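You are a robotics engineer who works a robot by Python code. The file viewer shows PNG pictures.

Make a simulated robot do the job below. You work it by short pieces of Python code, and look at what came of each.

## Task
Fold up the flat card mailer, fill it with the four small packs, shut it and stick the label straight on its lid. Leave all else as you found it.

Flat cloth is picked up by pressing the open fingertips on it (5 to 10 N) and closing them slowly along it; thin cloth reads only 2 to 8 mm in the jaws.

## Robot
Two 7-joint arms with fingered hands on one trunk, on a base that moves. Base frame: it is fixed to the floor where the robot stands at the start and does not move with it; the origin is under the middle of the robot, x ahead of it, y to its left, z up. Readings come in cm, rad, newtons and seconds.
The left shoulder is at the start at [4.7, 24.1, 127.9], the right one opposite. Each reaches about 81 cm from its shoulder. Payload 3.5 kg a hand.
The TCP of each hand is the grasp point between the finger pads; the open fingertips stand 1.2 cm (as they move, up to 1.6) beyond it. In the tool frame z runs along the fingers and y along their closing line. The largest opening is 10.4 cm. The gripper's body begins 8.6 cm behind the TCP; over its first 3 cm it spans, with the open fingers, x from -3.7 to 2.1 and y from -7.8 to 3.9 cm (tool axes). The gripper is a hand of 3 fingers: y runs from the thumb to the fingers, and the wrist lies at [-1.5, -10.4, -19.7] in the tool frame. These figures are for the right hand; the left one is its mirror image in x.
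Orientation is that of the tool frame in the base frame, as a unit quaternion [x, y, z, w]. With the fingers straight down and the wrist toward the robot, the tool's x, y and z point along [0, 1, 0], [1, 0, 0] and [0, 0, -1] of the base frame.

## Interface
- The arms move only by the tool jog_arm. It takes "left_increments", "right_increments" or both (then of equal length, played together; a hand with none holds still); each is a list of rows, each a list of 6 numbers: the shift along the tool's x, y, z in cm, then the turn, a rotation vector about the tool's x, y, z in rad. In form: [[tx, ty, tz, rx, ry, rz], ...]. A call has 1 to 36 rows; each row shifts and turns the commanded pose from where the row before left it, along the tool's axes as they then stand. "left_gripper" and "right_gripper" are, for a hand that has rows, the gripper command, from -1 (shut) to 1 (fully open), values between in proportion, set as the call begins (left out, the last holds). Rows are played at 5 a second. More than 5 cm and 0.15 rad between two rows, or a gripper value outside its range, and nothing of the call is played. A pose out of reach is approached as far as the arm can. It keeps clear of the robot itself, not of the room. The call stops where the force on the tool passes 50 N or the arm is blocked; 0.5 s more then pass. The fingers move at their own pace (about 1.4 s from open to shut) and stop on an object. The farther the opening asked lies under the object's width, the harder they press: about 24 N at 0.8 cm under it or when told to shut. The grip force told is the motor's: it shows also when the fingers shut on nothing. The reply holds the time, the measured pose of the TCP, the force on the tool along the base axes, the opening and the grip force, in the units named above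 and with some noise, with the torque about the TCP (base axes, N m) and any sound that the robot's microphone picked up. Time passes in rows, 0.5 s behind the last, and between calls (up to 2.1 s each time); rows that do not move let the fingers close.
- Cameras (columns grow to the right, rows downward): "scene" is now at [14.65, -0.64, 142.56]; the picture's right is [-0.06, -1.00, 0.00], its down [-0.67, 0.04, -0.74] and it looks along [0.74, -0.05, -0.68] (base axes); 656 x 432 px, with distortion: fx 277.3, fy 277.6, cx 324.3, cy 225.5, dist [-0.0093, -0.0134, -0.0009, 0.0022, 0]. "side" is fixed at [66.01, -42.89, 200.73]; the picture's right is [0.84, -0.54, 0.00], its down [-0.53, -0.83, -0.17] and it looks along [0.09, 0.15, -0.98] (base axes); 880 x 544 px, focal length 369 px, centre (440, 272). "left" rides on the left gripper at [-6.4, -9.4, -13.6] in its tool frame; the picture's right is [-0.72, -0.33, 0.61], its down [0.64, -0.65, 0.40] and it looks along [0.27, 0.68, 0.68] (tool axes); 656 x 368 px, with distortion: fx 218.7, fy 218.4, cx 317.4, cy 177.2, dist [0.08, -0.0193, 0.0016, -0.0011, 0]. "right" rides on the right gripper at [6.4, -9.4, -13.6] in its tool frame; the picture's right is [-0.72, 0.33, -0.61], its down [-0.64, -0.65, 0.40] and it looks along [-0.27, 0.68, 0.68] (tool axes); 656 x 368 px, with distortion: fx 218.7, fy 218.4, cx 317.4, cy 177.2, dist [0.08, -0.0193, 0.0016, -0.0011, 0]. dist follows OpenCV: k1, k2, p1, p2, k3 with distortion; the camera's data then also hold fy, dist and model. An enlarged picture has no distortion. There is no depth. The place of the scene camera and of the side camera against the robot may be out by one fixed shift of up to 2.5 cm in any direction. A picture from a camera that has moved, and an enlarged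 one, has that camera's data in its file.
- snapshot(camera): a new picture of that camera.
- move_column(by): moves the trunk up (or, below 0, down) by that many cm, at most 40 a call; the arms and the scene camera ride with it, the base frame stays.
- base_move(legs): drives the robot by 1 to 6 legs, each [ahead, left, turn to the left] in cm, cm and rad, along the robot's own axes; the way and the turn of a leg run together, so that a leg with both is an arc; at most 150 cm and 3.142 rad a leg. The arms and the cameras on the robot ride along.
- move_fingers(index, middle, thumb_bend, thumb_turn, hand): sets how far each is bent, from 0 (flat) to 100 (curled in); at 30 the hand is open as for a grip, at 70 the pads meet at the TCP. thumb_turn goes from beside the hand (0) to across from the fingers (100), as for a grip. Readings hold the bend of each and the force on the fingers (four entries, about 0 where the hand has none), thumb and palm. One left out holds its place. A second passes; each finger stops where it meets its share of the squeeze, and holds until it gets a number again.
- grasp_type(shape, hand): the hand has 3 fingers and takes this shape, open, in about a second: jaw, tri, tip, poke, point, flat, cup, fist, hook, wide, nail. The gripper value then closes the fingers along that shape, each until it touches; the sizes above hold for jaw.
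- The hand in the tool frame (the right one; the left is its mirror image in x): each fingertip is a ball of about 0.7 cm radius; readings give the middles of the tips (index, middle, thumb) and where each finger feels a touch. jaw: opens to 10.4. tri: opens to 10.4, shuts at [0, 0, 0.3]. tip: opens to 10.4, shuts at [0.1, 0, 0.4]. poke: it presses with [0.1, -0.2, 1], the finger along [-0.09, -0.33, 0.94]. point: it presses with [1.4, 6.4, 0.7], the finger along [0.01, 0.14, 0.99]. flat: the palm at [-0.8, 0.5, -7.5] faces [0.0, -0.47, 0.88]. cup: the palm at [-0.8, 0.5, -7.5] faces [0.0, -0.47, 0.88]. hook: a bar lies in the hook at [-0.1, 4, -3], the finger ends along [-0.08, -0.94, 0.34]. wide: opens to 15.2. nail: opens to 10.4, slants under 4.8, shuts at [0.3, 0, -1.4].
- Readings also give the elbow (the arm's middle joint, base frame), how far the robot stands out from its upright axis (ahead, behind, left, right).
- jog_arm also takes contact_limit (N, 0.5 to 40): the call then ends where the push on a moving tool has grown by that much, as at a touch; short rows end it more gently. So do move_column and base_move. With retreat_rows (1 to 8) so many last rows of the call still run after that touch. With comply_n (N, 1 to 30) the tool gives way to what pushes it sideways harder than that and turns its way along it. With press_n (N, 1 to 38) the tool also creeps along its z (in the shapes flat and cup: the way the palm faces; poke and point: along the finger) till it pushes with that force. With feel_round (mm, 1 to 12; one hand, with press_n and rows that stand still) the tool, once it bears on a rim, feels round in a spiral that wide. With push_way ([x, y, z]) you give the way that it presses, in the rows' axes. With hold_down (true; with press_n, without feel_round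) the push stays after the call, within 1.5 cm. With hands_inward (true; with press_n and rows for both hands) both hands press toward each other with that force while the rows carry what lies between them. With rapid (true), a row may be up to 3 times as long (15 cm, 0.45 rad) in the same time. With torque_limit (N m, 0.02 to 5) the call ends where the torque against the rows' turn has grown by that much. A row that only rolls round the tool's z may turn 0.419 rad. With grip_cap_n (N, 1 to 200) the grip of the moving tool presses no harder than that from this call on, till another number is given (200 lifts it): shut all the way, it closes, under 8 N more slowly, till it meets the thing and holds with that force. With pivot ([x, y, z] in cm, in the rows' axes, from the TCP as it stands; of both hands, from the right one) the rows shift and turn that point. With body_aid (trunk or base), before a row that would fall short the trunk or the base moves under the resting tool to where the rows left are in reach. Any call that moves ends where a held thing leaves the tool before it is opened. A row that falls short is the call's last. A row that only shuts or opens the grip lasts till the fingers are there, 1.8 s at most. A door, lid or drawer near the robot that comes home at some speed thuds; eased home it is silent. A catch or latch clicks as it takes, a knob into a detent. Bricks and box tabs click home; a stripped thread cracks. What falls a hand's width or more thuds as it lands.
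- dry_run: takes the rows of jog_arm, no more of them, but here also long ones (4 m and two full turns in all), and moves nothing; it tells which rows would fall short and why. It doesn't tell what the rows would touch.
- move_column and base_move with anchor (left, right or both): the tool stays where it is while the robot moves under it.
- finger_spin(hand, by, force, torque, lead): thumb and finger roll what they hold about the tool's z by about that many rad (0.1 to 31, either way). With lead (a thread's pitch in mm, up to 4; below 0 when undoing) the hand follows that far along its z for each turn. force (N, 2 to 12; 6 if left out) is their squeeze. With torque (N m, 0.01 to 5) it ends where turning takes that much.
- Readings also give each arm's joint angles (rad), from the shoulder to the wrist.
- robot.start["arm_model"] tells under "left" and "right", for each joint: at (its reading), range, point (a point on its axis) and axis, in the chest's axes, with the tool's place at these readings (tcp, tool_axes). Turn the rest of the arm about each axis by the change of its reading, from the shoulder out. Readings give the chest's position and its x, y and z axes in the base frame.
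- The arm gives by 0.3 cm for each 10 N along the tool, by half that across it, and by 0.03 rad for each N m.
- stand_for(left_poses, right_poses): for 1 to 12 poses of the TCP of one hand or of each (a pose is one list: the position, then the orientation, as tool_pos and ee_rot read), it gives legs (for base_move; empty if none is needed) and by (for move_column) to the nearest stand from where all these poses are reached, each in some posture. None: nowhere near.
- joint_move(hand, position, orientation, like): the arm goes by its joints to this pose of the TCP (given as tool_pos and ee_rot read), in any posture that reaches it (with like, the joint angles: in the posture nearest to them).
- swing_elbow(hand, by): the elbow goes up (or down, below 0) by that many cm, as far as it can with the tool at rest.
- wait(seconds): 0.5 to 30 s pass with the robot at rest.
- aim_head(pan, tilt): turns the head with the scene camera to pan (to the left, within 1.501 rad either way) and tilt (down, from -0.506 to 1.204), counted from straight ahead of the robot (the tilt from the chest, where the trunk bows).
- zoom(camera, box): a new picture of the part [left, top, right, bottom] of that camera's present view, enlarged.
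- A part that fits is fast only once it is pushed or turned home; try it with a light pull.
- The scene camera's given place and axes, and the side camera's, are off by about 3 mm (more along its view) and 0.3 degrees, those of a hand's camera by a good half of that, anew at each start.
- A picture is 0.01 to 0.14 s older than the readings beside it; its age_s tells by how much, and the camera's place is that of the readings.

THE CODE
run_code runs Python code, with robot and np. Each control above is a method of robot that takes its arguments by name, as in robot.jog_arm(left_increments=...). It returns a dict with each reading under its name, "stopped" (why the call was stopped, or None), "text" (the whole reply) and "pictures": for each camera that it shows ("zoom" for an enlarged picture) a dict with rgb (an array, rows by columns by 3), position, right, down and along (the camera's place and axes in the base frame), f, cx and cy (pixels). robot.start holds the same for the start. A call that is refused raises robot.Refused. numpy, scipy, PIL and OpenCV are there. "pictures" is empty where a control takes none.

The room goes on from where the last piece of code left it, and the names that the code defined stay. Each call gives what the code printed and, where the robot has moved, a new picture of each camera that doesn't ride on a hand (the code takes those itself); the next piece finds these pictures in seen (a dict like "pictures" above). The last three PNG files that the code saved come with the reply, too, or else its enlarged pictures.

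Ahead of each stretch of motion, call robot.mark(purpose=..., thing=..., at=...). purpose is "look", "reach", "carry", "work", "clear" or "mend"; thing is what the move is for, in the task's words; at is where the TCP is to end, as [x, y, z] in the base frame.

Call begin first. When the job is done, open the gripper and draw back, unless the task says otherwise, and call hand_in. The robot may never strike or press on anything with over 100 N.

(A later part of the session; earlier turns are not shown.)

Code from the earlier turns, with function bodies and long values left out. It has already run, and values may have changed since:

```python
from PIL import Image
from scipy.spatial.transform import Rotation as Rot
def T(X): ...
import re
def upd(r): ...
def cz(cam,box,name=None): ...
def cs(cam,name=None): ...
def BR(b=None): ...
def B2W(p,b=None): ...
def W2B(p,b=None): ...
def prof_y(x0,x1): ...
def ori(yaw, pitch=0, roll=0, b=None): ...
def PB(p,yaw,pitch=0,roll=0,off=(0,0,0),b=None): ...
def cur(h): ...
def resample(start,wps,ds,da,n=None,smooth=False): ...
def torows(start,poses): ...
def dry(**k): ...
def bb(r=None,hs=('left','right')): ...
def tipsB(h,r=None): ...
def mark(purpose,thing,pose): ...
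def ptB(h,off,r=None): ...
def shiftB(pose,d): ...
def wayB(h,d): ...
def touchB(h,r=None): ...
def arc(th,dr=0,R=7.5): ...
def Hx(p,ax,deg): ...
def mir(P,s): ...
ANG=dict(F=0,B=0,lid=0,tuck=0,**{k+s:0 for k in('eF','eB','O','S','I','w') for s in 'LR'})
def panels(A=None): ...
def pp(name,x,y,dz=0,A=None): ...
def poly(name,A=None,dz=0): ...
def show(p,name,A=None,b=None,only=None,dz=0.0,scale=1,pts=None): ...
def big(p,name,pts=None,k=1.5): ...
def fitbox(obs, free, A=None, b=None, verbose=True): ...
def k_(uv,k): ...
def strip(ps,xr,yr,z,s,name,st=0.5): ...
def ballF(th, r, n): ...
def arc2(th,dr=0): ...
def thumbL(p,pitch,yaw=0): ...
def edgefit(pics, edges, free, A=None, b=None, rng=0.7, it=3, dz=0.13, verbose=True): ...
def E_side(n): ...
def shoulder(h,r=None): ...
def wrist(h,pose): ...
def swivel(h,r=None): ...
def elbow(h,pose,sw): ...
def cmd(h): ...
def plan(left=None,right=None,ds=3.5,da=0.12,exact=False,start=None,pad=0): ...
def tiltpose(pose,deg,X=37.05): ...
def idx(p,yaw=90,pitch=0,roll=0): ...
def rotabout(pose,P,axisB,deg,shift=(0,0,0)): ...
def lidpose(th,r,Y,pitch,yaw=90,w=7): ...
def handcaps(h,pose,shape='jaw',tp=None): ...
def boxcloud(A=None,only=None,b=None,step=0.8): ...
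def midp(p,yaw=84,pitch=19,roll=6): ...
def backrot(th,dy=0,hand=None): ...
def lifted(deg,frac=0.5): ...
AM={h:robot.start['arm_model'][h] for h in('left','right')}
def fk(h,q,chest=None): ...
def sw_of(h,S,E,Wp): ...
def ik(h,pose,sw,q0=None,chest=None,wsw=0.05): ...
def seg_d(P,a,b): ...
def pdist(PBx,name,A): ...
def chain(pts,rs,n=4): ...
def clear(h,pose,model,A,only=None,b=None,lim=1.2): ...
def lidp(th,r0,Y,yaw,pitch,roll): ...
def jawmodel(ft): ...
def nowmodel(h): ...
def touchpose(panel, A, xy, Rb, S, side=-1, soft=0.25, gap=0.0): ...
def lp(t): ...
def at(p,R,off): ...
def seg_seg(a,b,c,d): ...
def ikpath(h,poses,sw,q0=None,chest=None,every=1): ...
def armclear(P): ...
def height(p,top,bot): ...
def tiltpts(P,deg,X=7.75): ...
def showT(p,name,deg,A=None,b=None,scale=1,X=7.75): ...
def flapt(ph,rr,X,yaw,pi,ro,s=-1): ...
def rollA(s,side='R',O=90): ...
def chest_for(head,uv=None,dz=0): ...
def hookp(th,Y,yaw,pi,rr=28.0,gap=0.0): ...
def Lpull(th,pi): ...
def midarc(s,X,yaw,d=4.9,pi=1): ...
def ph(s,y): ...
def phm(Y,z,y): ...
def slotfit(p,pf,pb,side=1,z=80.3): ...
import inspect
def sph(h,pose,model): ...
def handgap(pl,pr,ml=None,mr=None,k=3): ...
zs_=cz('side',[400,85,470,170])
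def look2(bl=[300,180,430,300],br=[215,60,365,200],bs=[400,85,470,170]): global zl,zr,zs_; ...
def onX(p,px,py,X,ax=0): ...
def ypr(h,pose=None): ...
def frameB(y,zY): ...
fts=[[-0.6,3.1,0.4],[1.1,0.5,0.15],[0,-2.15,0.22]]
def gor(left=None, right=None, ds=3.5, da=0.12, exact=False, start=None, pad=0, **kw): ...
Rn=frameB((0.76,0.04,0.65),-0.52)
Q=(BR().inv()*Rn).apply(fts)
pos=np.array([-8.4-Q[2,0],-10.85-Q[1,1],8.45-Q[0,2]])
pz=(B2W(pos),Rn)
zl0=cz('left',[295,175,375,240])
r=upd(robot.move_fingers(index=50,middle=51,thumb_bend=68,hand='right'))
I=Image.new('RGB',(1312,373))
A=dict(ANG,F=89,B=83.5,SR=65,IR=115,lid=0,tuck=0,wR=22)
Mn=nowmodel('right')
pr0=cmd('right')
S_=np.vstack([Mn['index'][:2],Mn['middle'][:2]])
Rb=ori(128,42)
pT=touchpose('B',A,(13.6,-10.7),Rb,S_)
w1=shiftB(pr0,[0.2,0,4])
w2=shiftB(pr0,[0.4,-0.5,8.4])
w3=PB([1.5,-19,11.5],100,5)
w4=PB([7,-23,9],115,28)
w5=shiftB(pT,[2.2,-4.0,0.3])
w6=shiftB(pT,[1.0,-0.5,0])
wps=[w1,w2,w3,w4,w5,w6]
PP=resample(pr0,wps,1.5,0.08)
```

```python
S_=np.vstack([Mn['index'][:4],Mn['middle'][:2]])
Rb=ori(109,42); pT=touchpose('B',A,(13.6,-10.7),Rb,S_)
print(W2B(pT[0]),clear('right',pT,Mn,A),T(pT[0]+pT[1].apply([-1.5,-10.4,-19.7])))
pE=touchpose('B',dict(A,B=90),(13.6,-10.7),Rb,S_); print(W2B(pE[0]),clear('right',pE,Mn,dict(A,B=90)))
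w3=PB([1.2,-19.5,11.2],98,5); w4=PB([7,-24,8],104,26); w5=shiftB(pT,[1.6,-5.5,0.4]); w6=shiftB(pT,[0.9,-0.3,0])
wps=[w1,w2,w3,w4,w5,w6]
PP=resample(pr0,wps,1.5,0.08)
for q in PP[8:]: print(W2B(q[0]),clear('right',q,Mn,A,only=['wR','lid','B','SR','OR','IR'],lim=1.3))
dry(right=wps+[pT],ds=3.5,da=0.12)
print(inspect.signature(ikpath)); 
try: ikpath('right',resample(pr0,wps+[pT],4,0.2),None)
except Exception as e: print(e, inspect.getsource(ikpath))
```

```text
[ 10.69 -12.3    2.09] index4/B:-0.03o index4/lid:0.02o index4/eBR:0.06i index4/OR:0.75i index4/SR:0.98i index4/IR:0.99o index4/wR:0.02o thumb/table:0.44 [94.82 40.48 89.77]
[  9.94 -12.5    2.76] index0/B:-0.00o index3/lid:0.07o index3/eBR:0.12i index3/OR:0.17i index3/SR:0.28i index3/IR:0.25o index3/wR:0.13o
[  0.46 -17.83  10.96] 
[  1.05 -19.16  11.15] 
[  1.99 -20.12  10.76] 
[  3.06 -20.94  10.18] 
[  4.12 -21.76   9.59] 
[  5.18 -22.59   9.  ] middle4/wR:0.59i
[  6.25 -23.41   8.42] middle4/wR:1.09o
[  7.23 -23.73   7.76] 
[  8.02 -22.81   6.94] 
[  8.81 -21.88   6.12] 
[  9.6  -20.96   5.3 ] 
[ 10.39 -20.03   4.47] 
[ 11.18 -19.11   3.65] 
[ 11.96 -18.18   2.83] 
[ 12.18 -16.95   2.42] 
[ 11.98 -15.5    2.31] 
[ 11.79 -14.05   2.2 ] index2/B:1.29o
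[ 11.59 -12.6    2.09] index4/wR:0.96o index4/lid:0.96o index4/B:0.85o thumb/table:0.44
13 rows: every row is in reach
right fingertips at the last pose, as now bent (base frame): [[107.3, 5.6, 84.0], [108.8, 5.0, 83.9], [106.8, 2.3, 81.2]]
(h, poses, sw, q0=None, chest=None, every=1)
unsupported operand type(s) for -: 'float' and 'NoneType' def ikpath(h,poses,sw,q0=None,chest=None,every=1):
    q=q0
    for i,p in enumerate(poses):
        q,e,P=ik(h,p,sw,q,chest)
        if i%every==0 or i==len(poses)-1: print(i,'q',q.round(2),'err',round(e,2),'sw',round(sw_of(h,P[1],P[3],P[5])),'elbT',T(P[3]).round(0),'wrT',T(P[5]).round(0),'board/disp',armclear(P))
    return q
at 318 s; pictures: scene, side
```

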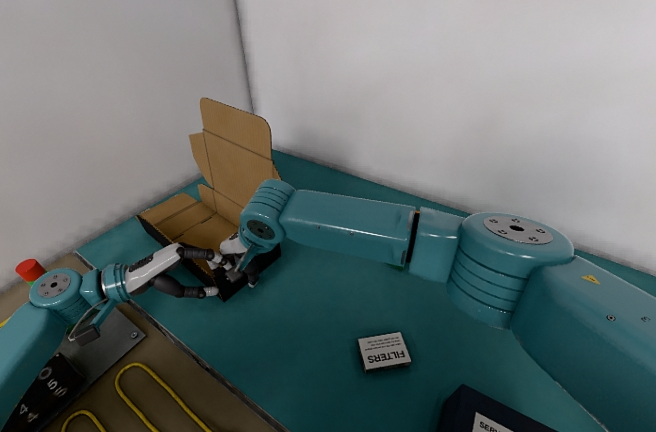

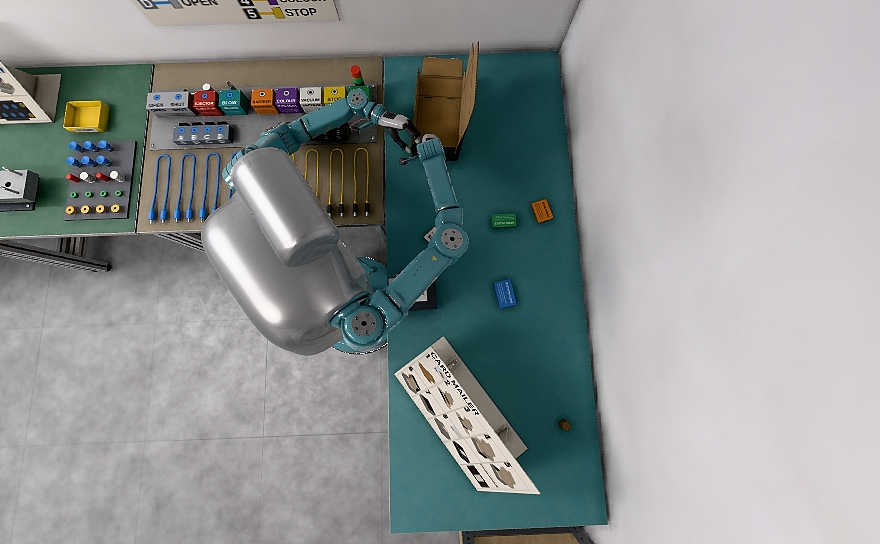

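```python
pT=shiftB(pT,[0.1,0,0.8])
w3=PB([0.8,-20,11.0],98,5); w4=PB([6.5,-25,7.8],104,26); w4b=PB([10.5,-22.5,4.8],108,38); w5=shiftB(pT,[1.6,-5.0,0.2]); w6=shiftB(pT,[0.9,-0.2,0])
wps=[w1,w2,w3,w4,w4b,w5,w6]
sw=swivel('right'); print(sw)
ikpath('right',resample(pr0,wps,5,0.25),sw if np.isscalar(sw) else sw[0])
print([clear('right',q,Mn,A,only=['wR','lid','B','SR','OR','IR'],lim=1.0) for q in resample(pr0,wps,1,0.08)[10:]])
```

```text
77.83228269195803
0 q [ 1.56 -0.05 -1.46  1.16  1.15 -1.09  0.38] err 0.0 sw 78 elbT [ 82.  25. 107.] wrT [ 77.  52. 108.] board/disp (15.5, 20.6)
1 q [ 1.6   0.06 -1.42  1.33  1.16 -1.13  0.42] err 0.0 sw 78 elbT [ 85.  22. 109.] wrT [ 78.  50. 111.] board/disp (14.7, 22.1)
2 q [ 1.55  0.31 -1.41  1.68  1.09 -1.02  0.45] err 0.0 sw 78 elbT [ 89.  16. 107.] wrT [ 80.  42. 110.] board/disp (11.6, 21.6)
3 q [ 1.42  0.57 -1.4   1.84  1.02 -0.72  0.33] err 0.0 sw 78 elbT [ 90.   8. 104.] wrT [ 84.  35. 105.] board/disp (7.4, 19.4)
4 q [ 1.25  0.71 -1.35  1.79  1.28 -0.39 -0.12] err 0.0 sw 78 elbT [ 90.   3. 102.] wrT [89. 31. 99.] board/disp (4.3, 16.5)
5 q [ 1.18  0.64 -1.34  1.48  2.39 -0.32 -1.33] err 0.0 sw 78 elbT [89.  4. 99.] wrT [94. 31. 94.] board/disp (5.4, 15.6)
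6 q [ 1.22  0.46 -1.38  1.14  2.79 -0.46 -1.75] err 0.0 sw 78 elbT [88. 10. 99.] wrT [96. 35. 91.] board/disp (8.3, 14.6)
7 q [ 1.27  0.26 -1.4   0.86  2.84 -0.53 -1.79] err 0.02 sw 76 elbT [86. 16. 99.] wrT [96. 40. 91.] board/disp (11.3, 13.8)
['', '', '', '', '', '', '', '', '', '', '', '', '', '', '', '', '', '', '', '', '', '', '', '', '', '', '', '', '', 'index4/wR:0.93o index4/lid:0.93o index3/B:0.93o']
at 318 s; pictures: none, as the robot has not moved
```

```python
w3=PB([-1.0,-17.5,9.6],101,6); w4=PB([1.0,-18.2,4.2],111,32); w4b=PB([6.5,-18.0,2.9],113,41); w5=PB([11.6,-16.5,2.9],110,42); w6=shiftB(pT,[0.9,-0.2,0])
wps=[w1,w2,w3,w4,w4b,w5,w6]
for sw in (78,62):
    print(sw); ikpath('right',resample(pr0,wps,4,0.2)[2:],sw)
for q in resample(pr0,wps,1,0.08)[8:]: print(W2B(q[0]),clear('right',q,Mn,A,only=['wR','lid','B','SR','OR','IR'],lim=1.2))
dry(right=wps,ds=3.5,da=0.12)
```

```text
78
0 q [ 1.57  0.14 -1.43  1.46  1.13 -1.03  0.4 ] err 0.0 sw 78 elbT [ 86.  20. 108.] wrT [ 78.  47. 109.] board/disp (13.7, 21.4)
1 q [ 1.49  0.3  -1.45  1.63  1.06 -0.83  0.36] err 0.0 sw 78 elbT [ 88.  16. 105.] wrT [ 80.  43. 106.] board/disp (11.5, 19.8)
2 q [ 1.39  0.4  -1.47  1.65  1.04 -0.55  0.24] err 0.0 sw 78 elbT [ 89.  12. 103.] wrT [ 82.  40. 101.] board/disp (9.6, 16.8)
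3 q [ 1.29  0.46 -1.48  1.6   1.3  -0.27 -0.17] err 0.0 sw 78 elbT [ 88.  10. 100.] wrT [85. 37. 96.] board/disp (8.4, 13.6)
4 q [ 1.23  0.48 -1.45  1.44  2.32 -0.25 -1.26] err 0.0 sw 78 elbT [88.  9. 99.] wrT [89. 36. 93.] board/disp (7.9, 13.2)
5 q [ 1.21  0.46 -1.41  1.26  2.74 -0.39 -1.7 ] err 0.0 sw 78 elbT [88. 10. 99.] wrT [93. 36. 91.] board/disp (8.3, 13.9)
6 q [ 1.23  0.41 -1.4   1.09  2.82 -0.48 -1.77] err 0.0 sw 78 elbT [87. 11. 99.] wrT [96. 36. 91.] board/disp (9.1, 14.5)
7 q [ 1.27  0.26 -1.4   0.86  2.84 -0.53 -1.79] err 0.02 sw 76 elbT [86. 16. 99.] wrT [96. 40. 91.] board/disp (11.3, 13.8)
62
0 q [ 1.39  0.09 -1.2   1.46  0.97 -1.2   0.3 ] err 0.0 sw 62 elbT [ 84.  21. 103.] wrT [ 78.  47. 109.] board/disp (13.6, 16.9)
1 q [ 1.3   0.25 -1.2   1.63  0.96 -1.01  0.22] err 0.0 sw 62 elbT [ 86.  16. 101.] wrT [ 80.  43. 106.] board/disp (11.4, 15.3)
2 q [ 1.19  0.36 -1.2   1.65  1.01 -0.73  0.05] err 0.0 sw 62 elbT [86. 12. 98.] wrT [ 82.  40. 101.] board/disp (9.7, 13.3)
3 q [ 1.08  0.42 -1.19  1.6   1.27 -0.47 -0.33] err 0.0 sw 62 elbT [86.  9. 96.] wrT [85. 37. 96.] board/disp (8.7, 11.0)
4 q [ 1.04  0.43 -1.14  1.44  1.85 -0.42 -0.98] err 0.0 sw 62 elbT [86.  9. 95.] wrT [89. 36. 93.] board/disp (8.4, 10.5)
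5 q [ 1.05  0.41 -1.11  1.26  2.23 -0.49 -1.39] err 0.0 sw 62 elbT [85.  9. 95.] wrT [93. 36. 91.] board/disp (8.8, 10.5)
6 q [ 1.09  0.37 -1.1   1.09  2.36 -0.56 -1.51] err 0.0 sw 62 elbT [86. 11. 96.] wrT [96. 36. 91.] board/disp (9.5, 11.1)
7 q [ 1.17  0.23 -1.14  0.86  2.46 -0.58 -1.61] err 0.0 sw 62 elbT [84. 15. 97.] wrT [96. 40. 91.] board/disp (11.6, 11.6)
[ -1.41 -13.95  10.26] index0/SR:0.99o index0/IR:0.99o middle0/SR:0.94o middle0/IR:0.94o
[ -1.3  -14.91  10.08] index0/SR:0.83o index0/OR:1.15i index0/IR:0.83i middle0/SR:0.75o middle0/OR:1.10i middle0/IR:0.75i
[ -1.19 -15.87   9.9 ] index0/SR:1.15o index0/OR:1.17o index0/IR:1.19i middle0/SR:1.01o middle0/OR:1.06o middle0/IR:1.03i
[ -1.08 -16.84   9.72] 
[ -0.9  -17.54   9.32] 
[ -0.57 -17.65   8.45] 
[ -0.25 -17.76   7.57] 
[  0.08 -17.88   6.69] 
[  0.4  -17.99   5.81] 
[  0.73 -18.1    4.93] 
[  1.16 -18.19   4.16] 
[  2.12 -18.16   3.94] 
[  3.08 -18.12   3.71] 
[  4.04 -18.09   3.48] 
[  5.   -18.05   3.25] 
[  5.96 -18.02   3.03] middle4/wR:0.63i
[  6.91 -17.88   2.9 ] middle4/wR:0.20o
[  7.86 -17.6    2.9 ] middle4/wR:0.17o
[  8.81 -17.32   2.9 ] middle4/wR:0.71o
[  9.75 -17.04   2.9 ] 
[ 10.7  -16.76   2.9 ] 
[ 11.6  -16.45   2.9 ] 
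[ 11.62 -15.46   2.9 ] 
[ 11.65 -14.48   2.89] index0/B:1.18o
[ 11.67 -13.49   2.89] index3/B:0.97o
[ 11.69 -12.5    2.89] index4/wR:0.93o index4/lid:0.93o index3/B:0.93o
13 rows: every row is in reach
right fingertips at the last pose, as now bent (base frame): [[107.9, 4.8, 84.8], [109.5, 4.2, 84.7], [107.4, 1.6, 82.0]]
at 318 s; pictures: scene, side
```

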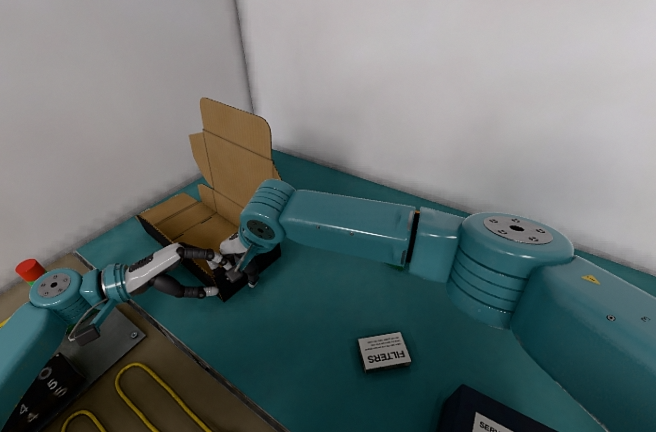

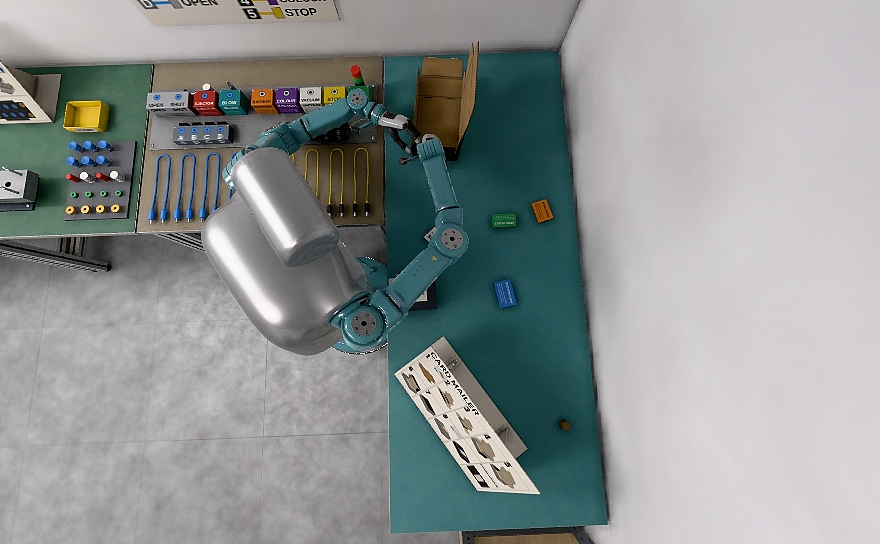

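```python
w1=shiftB(pr0,[0.35,0,3]); w2=shiftB(pr0,[0.45,-0.1,8.9])
w3=PB([-1.0,-17.8,10.3],102,5); w4=PB([1.0,-18.7,4.2],112,32); w4b=PB([6.5,-18.8,2.7],114,41); w5=PB([11.5,-17.6,2.7],110,42); w6=shiftB(pT,[0.9,-0.2,0])
wps=[w1,w2,w3,w4,w4b,w5,w6]
print([clear('right',q,Mn,A,only=['wR','lid','B','SR','OR','IR'],lim=0.8) for q in resample(pr0,wps,1,0.08)[8:]])
mark('reach','mailer back wall',w6)
r=gor(right=wps,ds=2.2,da=0.1)
print(tipsB('left'),touchB('left'),r['left_bend'],tipsB('right'))
zl=cz('left',[295,175,375,240]); Image.fromarray(np.asarray(zl['rgb']).astype(np.uint8)).point(lambda v:255*(v/255)**0.55).save('a.png')
zs_=cz('side',[400,85,490,180]); Image.fromarray(np.asarray(zs_['rgb']).astype(np.uint8)).point(lambda v:255*(v/255)**0.7).save('c.png')
pr=cs('right'); Image.fromarray(np.asarray(pr['rgb']).astype(np.uint8)).point(lambda v:255*(v/255)**0.6).resize((1312,736),Image.BICUBIC).save('b.png')
```

```text
['', '', '', '', '', '', '', '', '', '', '', '', '', '', '', '', '', '', '', '', '', '', '', '', '', '', '', '', '']
t 322.8 stopped: None
  >> right joints allow a turn about the tool's z of: [0.524, -0.349]
  L B [ -6.85 -11.57   5.63] F [-0.85  1.75 12.4 ] w 3.75 g 16.0 ff [15.3, 12.7, 0.1, 0.0, 3.4, 0.1] elbT [29.15 62.19 91.43]
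  R B [ 11.76 -12.38   2.87] F [-0.5  -0.01  0.  ] w 2.82 g 0.1 ff [0.0, 0.1, 0.0, 0.0, 0.0, 0.0] elbT [82.88 16.26 95.56]
[[ -4.5  -12.33   7.73]
 [ -6.85 -10.51   5.25]
 [ -8.26 -11.81   4.21]] [array([ -4.42, -12.08,   7.6 ]), array([ -6.78, -11.25,   4.68]), array([ -7.76, -11.63,   4.24])] [51.0, 74.0, 59.0, 100.0] [[ 10.34 -10.03   4.81]
 [ 11.99  -9.45   4.73]
 [ 11.91 -12.84   1.97]]
at 323 s; pictures: scene, side, a.png, c.png, b.png
```

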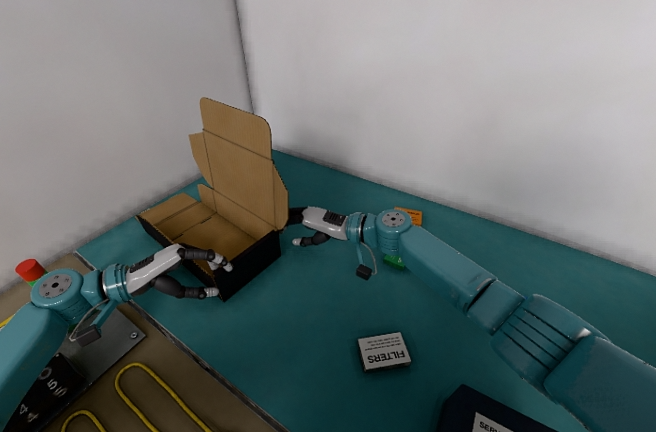

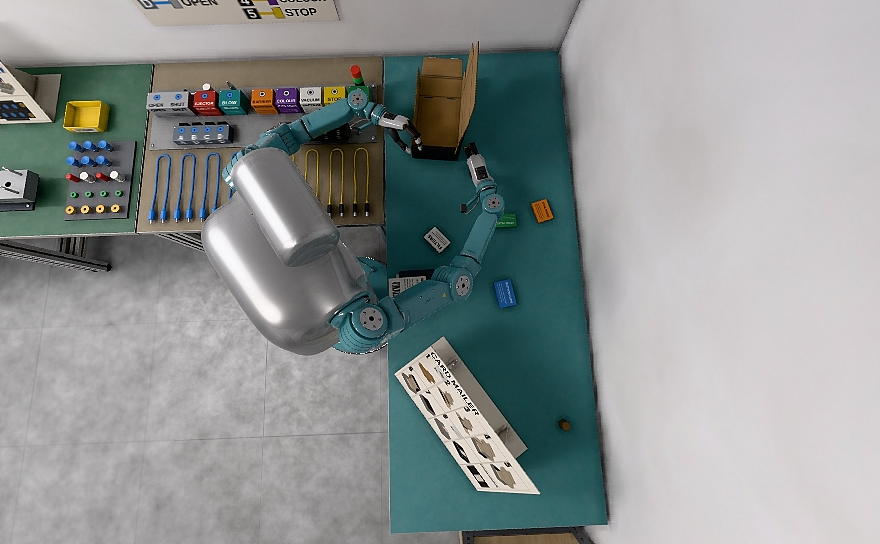

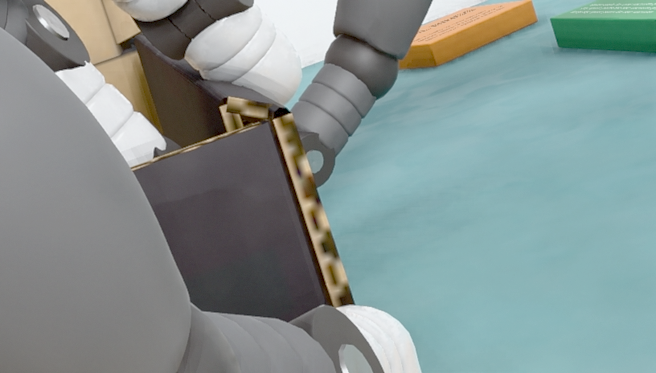

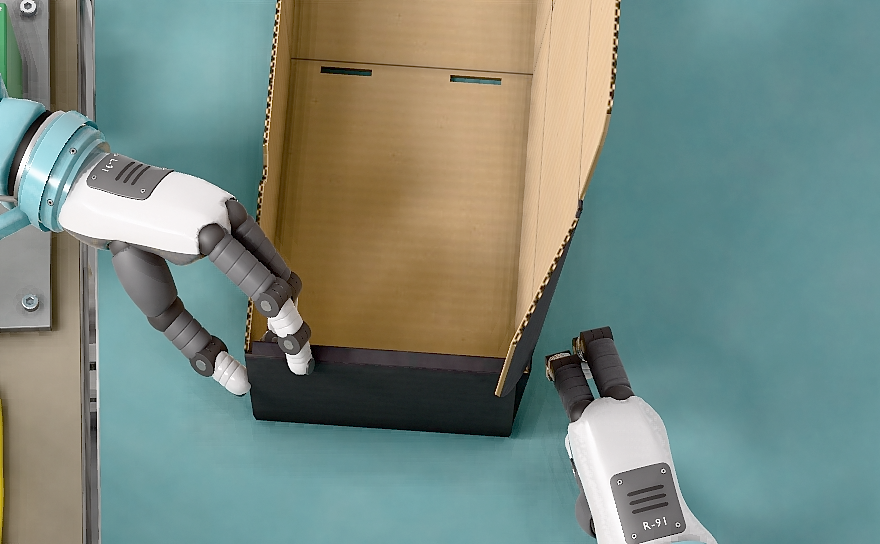

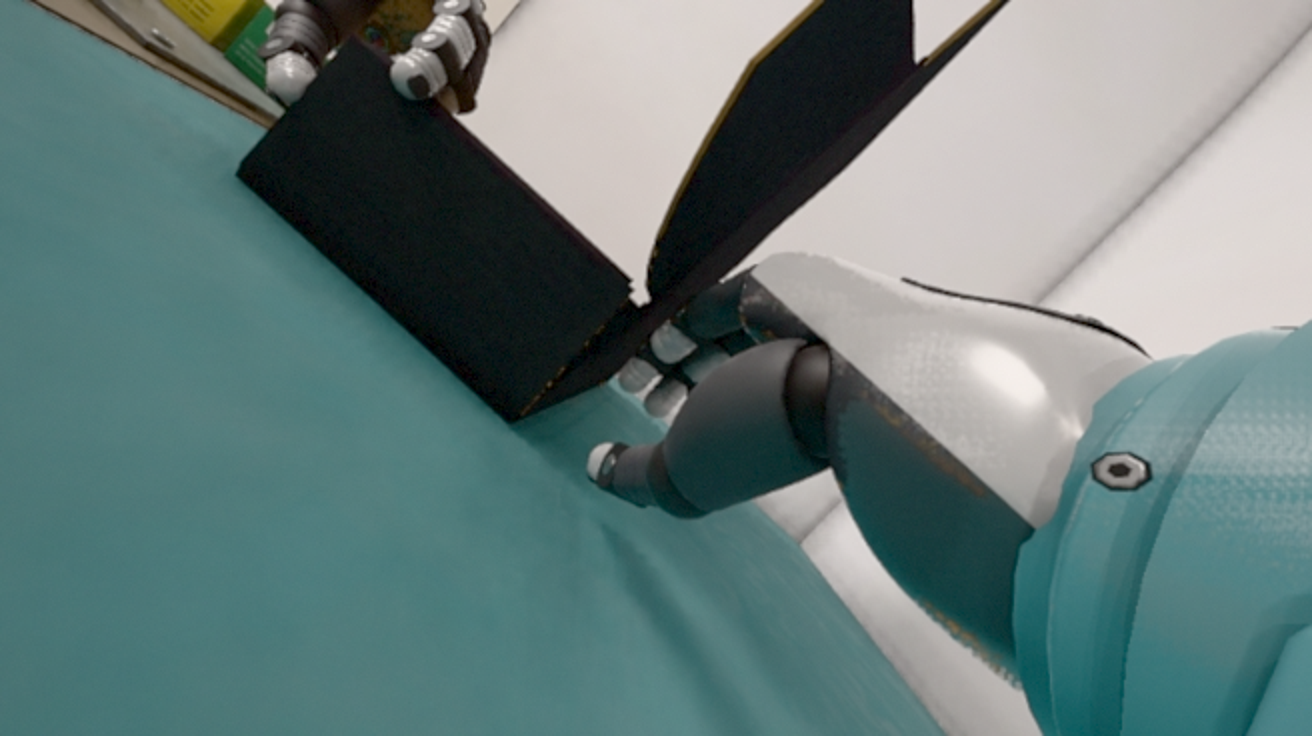

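```python
p1=shiftB(cmd('right'),[-2.4,0,0])
mark('work','mailer back wall',p1)
r=gor(right=[p1],ds=0.4,contact_limit=13)
print(tipsB('left'),touchB('left'),r['left_bend'],tipsB('right'),touchB('right'))
def look3(bl=[295,165,375,230],br=[230,60,380,230],bs=[400,85,490,180]): look2(bl,br,bs)
look3()
```

```text
t 324.4 stopped: None
  >> right joints allow a turn about the tool's z of: [0.349, -0.524]
  L B [ -6.85 -11.6    5.64] F [-3.16 -0.17 11.6 ] w 3.75 g 15.4 ff [15.5, 12.1, 0.1, 0.0, 4.0, 0.1] elbT [29.32 61.97 91.22]
  R B [  9.93 -12.5    2.92] F [8.41 3.34 1.1 ] w 2.83 g 3.8 ff [8.4, 0.0, 0.0, 0.0, 0.0, 0.1] elbT [82.77 14.6  94.87]
[[ -4.5  -12.36   7.74]
 [ -6.79 -10.53   5.24]
 [ -8.26 -11.84   4.22]] [array([ -4.38, -12.08,   7.61]), array([ -6.93, -11.1 ,   4.8 ]), array([ -7.65, -11.66,   4.3 ])] [51.0, 74.0, 59.0, 100.0] [[  8.53 -10.04   4.74]
 [ 10.22  -9.58   4.78]
 [ 10.06 -12.97   2.02]] [array([  7.99, -10.64,   6.33]), None, None]
at 324 s; pictures: scene, side, a.png, b.png, c.png
```

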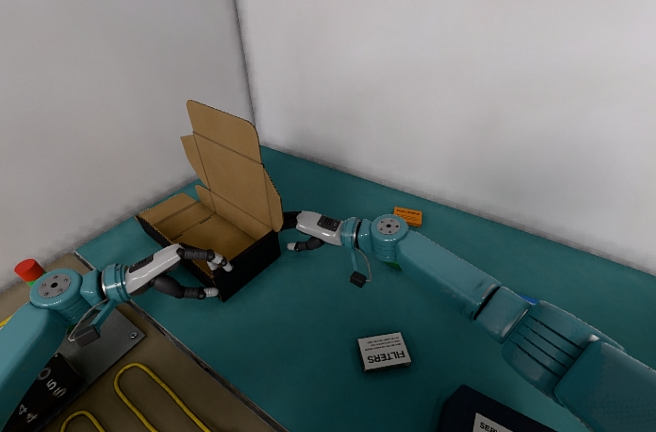

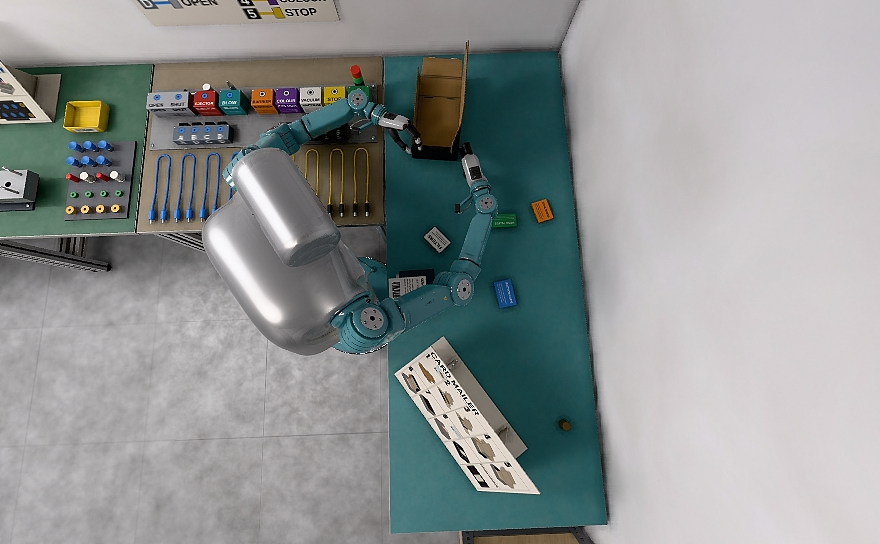

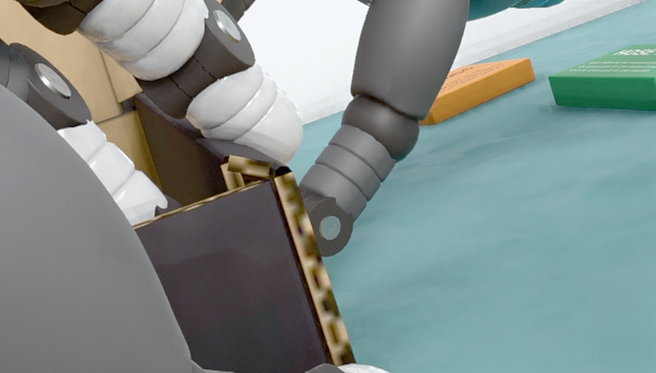

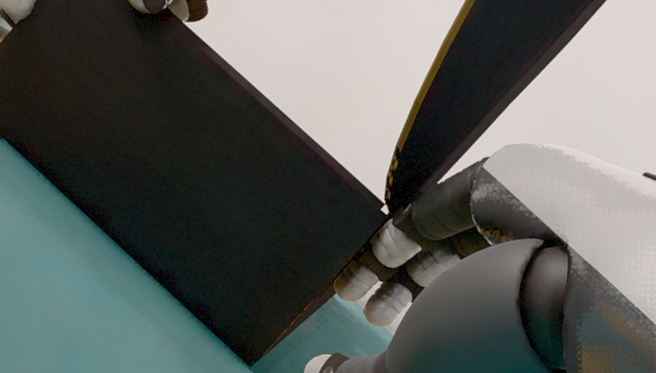

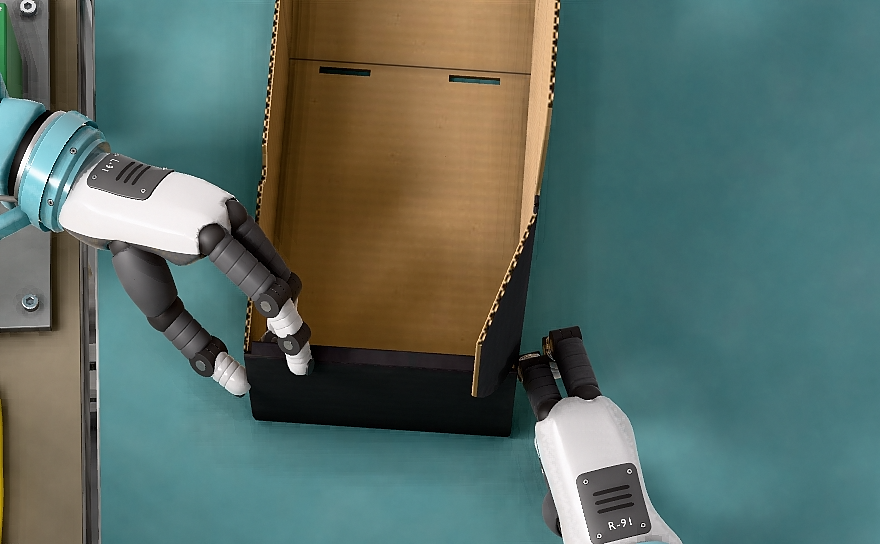

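```python
pl_=cur('left'); print('L wrist T',T(pl_[0]+pl_[1].apply([1.5,-10.4,-19.7])))
p0=cmd('left'); mt=tipsB('left')[1]+W2B(p0[0])-W2B(pl_[0])
p1=rotabout(p0,mt,[0.35,0.94,0],4.5,shift=(0,0,-0.9))
print(T(p1[0]+p1[1].apply([1.5,-10.4,-19.7])),T(p0[0]+p0[1].apply([1.5,-10.4,-19.7])))
mark('work','mailer right wall tabs',p1)
r=gor(left=[p1],ds=0.3,da=0.03,contact_limit=20)
print(tipsB('left'),touchB('left'),r['left_bend'],tipsB('right'),touchB('right'))
look3()
```

```text
L wrist T [53.48 75.75 90.51]
[53.9  75.49 90.58] [53.46 75.69 89.84]
t 325.8 stopped: None
  >> left joints allow a turn about the tool's z of: [2.094, -0.524]
  L B [ -6.87 -11.64   5.25] F [-5.54 -2.64 17.5 ] w 4.03 g 17.1 ff [18.7, 12.4, 0.0, 0.0, 2.8, 0.1] elbT [28.63 62.78 91.91]
  R B [  9.88 -12.56   2.89] F [ 7.94  2.48 -0.6 ] w 2.84 g 3.7 ff [7.7, 0.1, 0.0, 0.0, 0.0, 0.1] elbT [82.77 14.6  94.87]
[[ -4.18 -12.65   7.42]
 [ -6.81 -10.55   4.87]
 [ -8.37 -11.84   3.92]] [array([ -4.23, -12.13,   7.76]), array([ -6.94, -11.25,   4.27]), array([ -7.77, -11.69,   3.92])] [48.0, 74.0, 59.0, 100.0] [[  8.57 -10.15   4.87]
 [ 10.18  -9.64   4.75]
 [ 10.02 -13.03   1.99]] [array([  8.07, -10.62,   6.45]), None, None]
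at 326 s; pictures: scene, side, a.png, b.png, c.png
```

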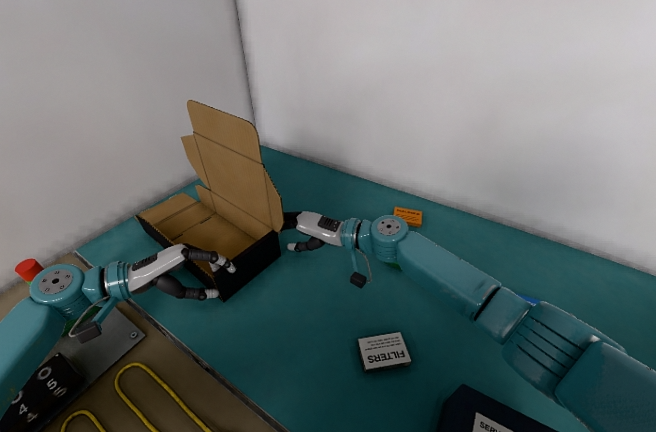

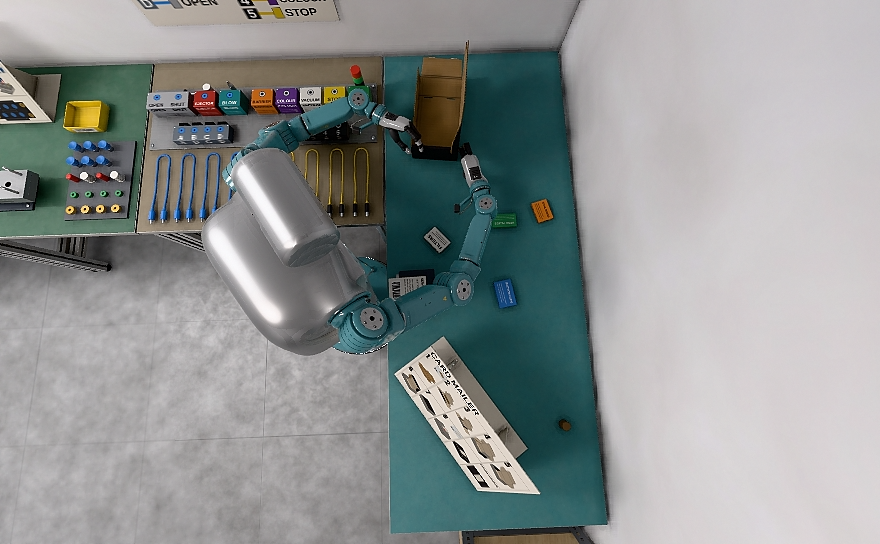

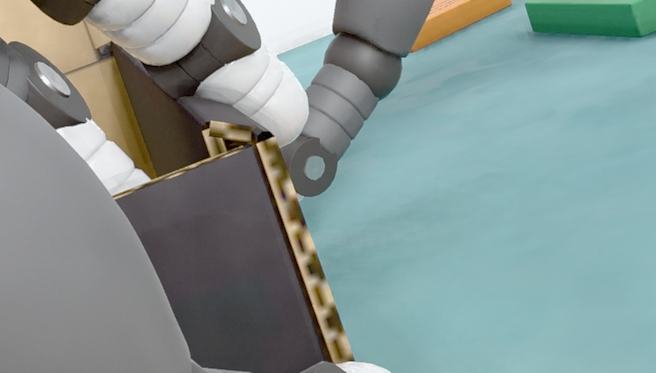

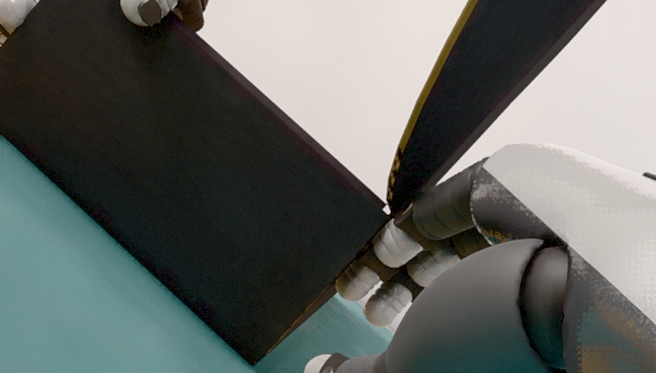

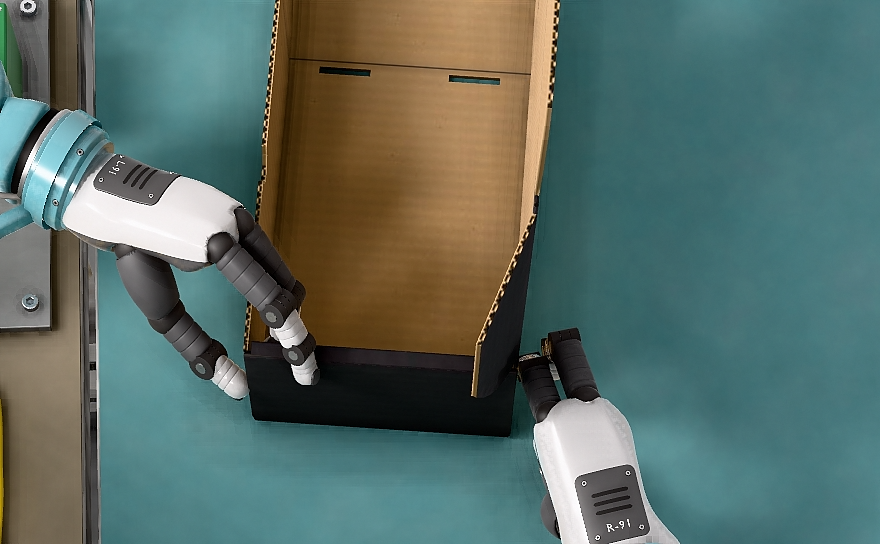

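```python
print(np.round(AM['right']['range'],2).tolist())
A=dict(ANG,F=90,B=90,SR=64,IR=116,lid=0,tuck=0,wR=22)
def RB_(y,z):
    y=np.array(y,float); y/=np.linalg.norm(y); z=np.array(z,float); z-=(z@y)*y; z/=np.linalg.norm(z); return BR()*Rot.from_matrix(np.c_[np.cross(y,z),y,z])
def fty(b): # nominal finger y for a bend
    return 0.7+(70-b)*0.13
res={}
for name,al,s in (('A',45,0.0),('A',45,0.25),('A',30,0.3),('A',20,0.35),('B',15,0.35),('B',20,0.4),('B',10,0.3)):
    a=np.radians(al); c=np.sqrt(1-s*s)
    if name=='A':
        Rb=RB_([np.cos(a),0,-np.sin(a)],[-np.sin(a)*s,c,-np.cos(a)*s]); ft=np.array([[0.55,3.2,0.4],[-1.15,3.2,0.43],[0,-2.6,0.28]])
        Q=(BR().inv()*Rb).apply(ft); pos=np.array([8.55-Q[:2,0].min(),-11.6-Q[2,1],8.7-Q[2,2]])
    else:
        Rb=RB_([-np.cos(a),0,np.sin(a)],[-np.sin(a)*s,c,-np.cos(a)*s]); ft=np.array([[0.55,3.2,0.4],[-1.15,3.2,0.43],[0,-2.6,0.28]])
        Q=(BR().inv()*Rb).apply(ft); pos=np.array([8.55-Q[2,0],-11.6-Q[0,1],8.7-Q[0,2]])
    pz=(B2W(pos),Rb); res[name,al,s]=pz
    print(name,al,s,(Q+pos).round(1).tolist(),'rot',round(np.degrees((cur('right')[1].inv()*Rb).magnitude())),clear('right',pz,jawmodel(ft),A,only=['wR','lid','B','SR','OR'],lim=1.0))
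    for sw in (35,55,75):
        q=None
        for p in resample(cur('right'),[pz],5,0.25): q,e,P=ik('right',p,sw,q)
        print('    sw',sw,q.round(2),round(e,2),'elb',T(P[3]).round(0),'wr',T(P[5]).round(0),armclear(P))
```

```text
[[-1.15, 2.97], [-0.4, 2.57], [-2.57, 2.57], [0.03, 2.51], [-2.86, 2.86], [-2.01, 2.01], [-3.0, 3.0]]
A 45 0.0 [[9.8, -11.5, 5.0], [8.6, -11.4, 3.8], [5.3, -11.6, 8.7]] rot 146 middle0/B:0.03o middle0/OR:0.12i thumb3/wR:0.69i thumb0/SR:-0.13o thumb0/OR:0.27i
    sw 35 [ 0.73  0.03 -0.89  1.54 -0.25 -0.93  2.98] 0.12 elb [74. 15. 88.] wr [75. 42. 93.] (13.9, 0.6)
    sw 55 [ 0.84  0.1  -1.08  1.52  2.84  0.96  0.11] 0.94 elb [77. 15. 90.] wr [74. 42. 92.] (13.1, 2.3)
    sw 75 [ 0.94  0.15 -1.24  1.52  2.84  0.97  0.28] 1.38 elb [80. 15. 91.] wr [74. 42. 92.] (12.6, 4.1)
A 45 0.25 [[9.7, -11.3, 5.0], [8.6, -11.7, 3.8], [5.3, -11.6, 8.7]] rot 142 middle0/B:0.03o middle0/OR:-0.04i thumb4/wR:-0.10i thumb0/SR:-0.13o thumb0/OR:0.27i
    sw 35 [ 0.86  0.1  -0.9   1.56  0.13 -1.03  2.71] 0.0 elb [78. 15. 90.] wr [78. 42. 97.] (13.0, 3.0)
    sw 55 [ 0.55 -0.31 -0.48  1.55  2.84  1.03 -0.85] 2.74 elb [65. 19. 87.] wr [75. 44. 96.] (17.0, 0.0)
    sw 75 [ 0.59 -0.21 -0.6   1.54  2.84  1.03 -0.68] 3.26 elb [67. 18. 87.] wr [74. 43. 96.] (16.3, 0.0)
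A 30 0.3 [[9.4, -11.3, 6.2], [8.6, -11.8, 4.8], [4.1, -11.6, 8.7]] rot 128 index0/B:0.85o index0/OR:0.88i middle0/B:0.03o middle0/OR:-0.06i thumb5/wR:0.92i thumb0/SR:-0.13o thumb0/OR:0.27i
    sw 35 [ 0.85  0.08 -0.95  1.58 -0.08 -1.08  2.61] 0.0 elb [77. 15. 90.] wr [76. 43. 97.] (13.4, 2.8)
    sw 55 [ 0.68 -0.07 -0.78  1.57  2.84  1.05 -0.67] 1.65 elb [72. 16. 88.] wr [74. 43. 95.] (15.0, 0.2)
    sw 75 [ 0.74 -0.01 -0.89  1.56  2.84  1.05 -0.53] 2.1 elb [74. 16. 88.] wr [73. 43. 95.] (14.3, 0.9)
A 20 0.35 [[9.1, -11.3, 7.2], [8.6, -11.9, 5.7], [3.5, -11.6, 8.7]] rot 119 index0/wR:0.81o index0/lid:0.69o index0/B:0.58o index0/SR:0.94i index0/OR:0.66i middle0/B:0.04o middle0/OR:-0.08i thumb0/SR:-0.13o thumb0/OR:0.27i
    sw 35 [ 0.85  0.05 -0.98  1.59 -0.19 -1.13  2.52] 0.0 elb [77. 16. 90.] wr [74. 43. 97.] (13.6, 2.7)
    sw 55 [ 0.78  0.01 -0.93  1.58  2.84  1.11 -0.65] 0.94 elb [75. 16. 89.] wr [73. 43. 96.] (14.2, 1.6)
    sw 75 [ 0.84  0.05 -1.03  1.57  2.84  1.12 -0.54] 1.38 elb [76. 16. 90.] wr [73. 43. 95.] (13.7, 2.4)
B 15 0.35 [[2.8, -11.6, 8.7], [3.2, -11.0, 10.2], [8.6, -11.5, 7.7]] rot 73 index0/SR:-0.10o index0/OR:0.30i thumb0/wR:0.17o thumb0/lid:0.17o thumb0/B:0.01o thumb0/SR:0.20i thumb0/OR:0.05i
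    sw 35 [ 1.06  0.09 -0.71  0.92  1.98 -1.07 -2.6 ] 0.0 elb [81. 18. 95.] wr [94. 42. 94.] (13.1, 8.3)
    sw 55 [ 1.17  0.18 -1.04  0.92  2.35 -0.94 -2.71] 0.0 elb [84. 17. 97.] wr [94. 42. 94.] (12.1, 11.5)
    sw 75 [ 1.32  0.23 -1.38  0.92  2.77 -0.85 -2.88] 0.0 elb [ 86.  17. 100.] wr [94. 42. 94.] (11.8, 14.9)
B 20 0.4 [[2.9, -11.6, 8.7], [3.4, -10.9, 10.2], [8.6, -11.5, 7.2]] rot 68 index0/SR:-0.10o index0/OR:0.30i middle8/wR:0.57i thumb0/wR:0.36o thumb0/lid:0.22o thumb0/B:0.00o thumb0/SR:0.35i thumb0/OR:0.07i
    sw 35 [ 1.09  0.06 -0.71  0.82  2.04 -1.12 -2.58] 0.0 elb [81. 19. 96.] wr [95. 43. 93.] (13.4, 9.1)
    sw 55 [ 1.2   0.15 -1.04  0.82  2.4  -1.01 -2.68] 0.0 elb [84. 18. 98.] wr [95. 43. 93.] (12.6, 11.8)
    sw 75 [ 1.32  0.19 -1.38  0.82  2.8  -0.93 -2.82] 0.0 elb [ 85.  18. 101.] wr [95. 43. 93.] (12.3, 14.7)
B 10 0.3 [[2.7, -11.6, 8.7], [3.0, -11.1, 10.3], [8.6, -11.5, 8.2]] rot 78 index0/SR:-0.10o index0/OR:0.30i thumb0/wR:0.16o thumb0/lid:0.18o thumb0/B:0.18o thumb0/SR:0.24o thumb0/OR:0.21i
    sw 35 [ 1.03  0.11 -0.71  1.    1.94 -1.02 -2.64] 0.0 elb [81. 17. 94.] wr [94. 42. 94.] (12.8, 7.7)
    sw 55 [ 1.16  0.21 -1.04  1.    2.3  -0.88 -2.75] 0.0 elb [84. 16. 97.] wr [94. 42. 94.] (11.8, 11.3)
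    sw 75 [ 1.31  0.27 -1.39  1.    2.74 -0.78 -2.94] 0.0 elb [ 86.  16. 100.] wr [94. 42. 94.] (11.3, 15.0)
at 326 s; pictures: none, as the robot has not moved
```

```python
ftB=np.array([[0.58,3.05,0.38],[-1.12,3.05,0.43],[0,-3.1,0.27]]); MB=jawmodel(ftB)
def poseB(al,s,yY,ft=ftB):
    a=np.radians(al); c=np.sqrt(1-s*s)
    Rb=RB_([-np.cos(a),yY,np.sin(a)],[-np.sin(a)*s+yY*np.cos(a),c,-np.cos(a)*s-yY*np.sin(a)])
    Q=(BR().inv()*Rb).apply(ft); pos=np.array([8.55-Q[2,0],-11.6-Q[0,1],8.7-Q[0,2]]); return (B2W(pos),Rb),Q+pos
for al,s,yY in ((22,0.38,-0.08),(25,0.4,-0.08),(25,0.35,-0.1),(28,0.42,-0.06)):
    pz,Q=poseB(al,s,yY); q=None
    for p in resample(cur('right'),[pz],5,0.25): q,e,P=ik('right',p,52,q)
    print(al,s,yY,Q.round(1).tolist(),clear('right',pz,MB,A,only=['wR','lid','B','SR','OR'],lim=1.0),'|',q.round(2),round(e,2),T(P[5]).round(0),armclear(P))
    print('   ',robot.dry_run(**plan(right=[shiftB(pz,[0,-4,0]),pz],ds=4,da=0.14)[0])['text'].split('\n')[0][:200])
```

```text
22 0.38 -0.08 [[2.7, -11.6, 8.7], [3.2, -10.9, 10.2], [8.6, -11.0, 6.9]] index0/SR:-0.10o index0/OR:0.30i middle7/wR:0.63i thumb0/wR:0.44o thumb0/lid:0.24o thumb0/B:-0.00o thumb0/SR:0.66i thumb1/OR:0.40i | [ 1.23  0.05 -1.    0.58  2.45 -1.19 -2.81] 0.0 [96. 44. 92.] (13.8, 12.0)
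    every row is in reach
25 0.4 -0.08 [[2.8, -11.6, 8.7], [3.4, -10.9, 10.1], [8.6, -11.0, 6.6]] index0/SR:-0.10o index0/OR:0.30i middle7/wR:0.30i thumb0/wR:0.69o thumb0/lid:0.45o thumb0/B:-0.00o thumb0/SR:0.87i thumb1/OR:0.41i | [ 1.25  0.   -1.    0.46  2.48 -1.26 -2.81] 0.0 [97. 44. 91.] (14.3, 12.5)
    every row is in reach
25 0.35 -0.1 [[2.8, -11.6, 8.7], [3.4, -11.0, 10.2], [8.6, -10.9, 6.6]] index0/SR:-0.10o index0/OR:0.30i middle7/wR:0.60i thumb0/wR:0.68o thumb0/lid:0.44o thumb0/B:0.00o thumb0/SR:0.90i thumb1/OR:0.42i body/table:0.09 | [ 1.25 -0.02 -1.    0.4   2.54 -1.29 -2.9 ] 0.0 [97. 44. 90.] (14.6, 12.3)
    every row is in reach
28 0.42 -0.06 [[2.9, -11.6, 8.7], [3.5, -10.8, 10.1], [8.6, -11.1, 6.3]] index0/SR:-0.10o index0/OR:0.30i middle7/wR:0.02i thumb0/wR:0.95o thumb0/lid:0.70o thumb0/B:-0.00o thumb0/OR:0.36i | [ 1.26 -0.02 -1.    0.41  2.51 -1.28 -2.79] 0.0 [97. 44. 91.] (14.5, 12.6)
    every row is in reach
at 326 s; pictures: scene, side
```

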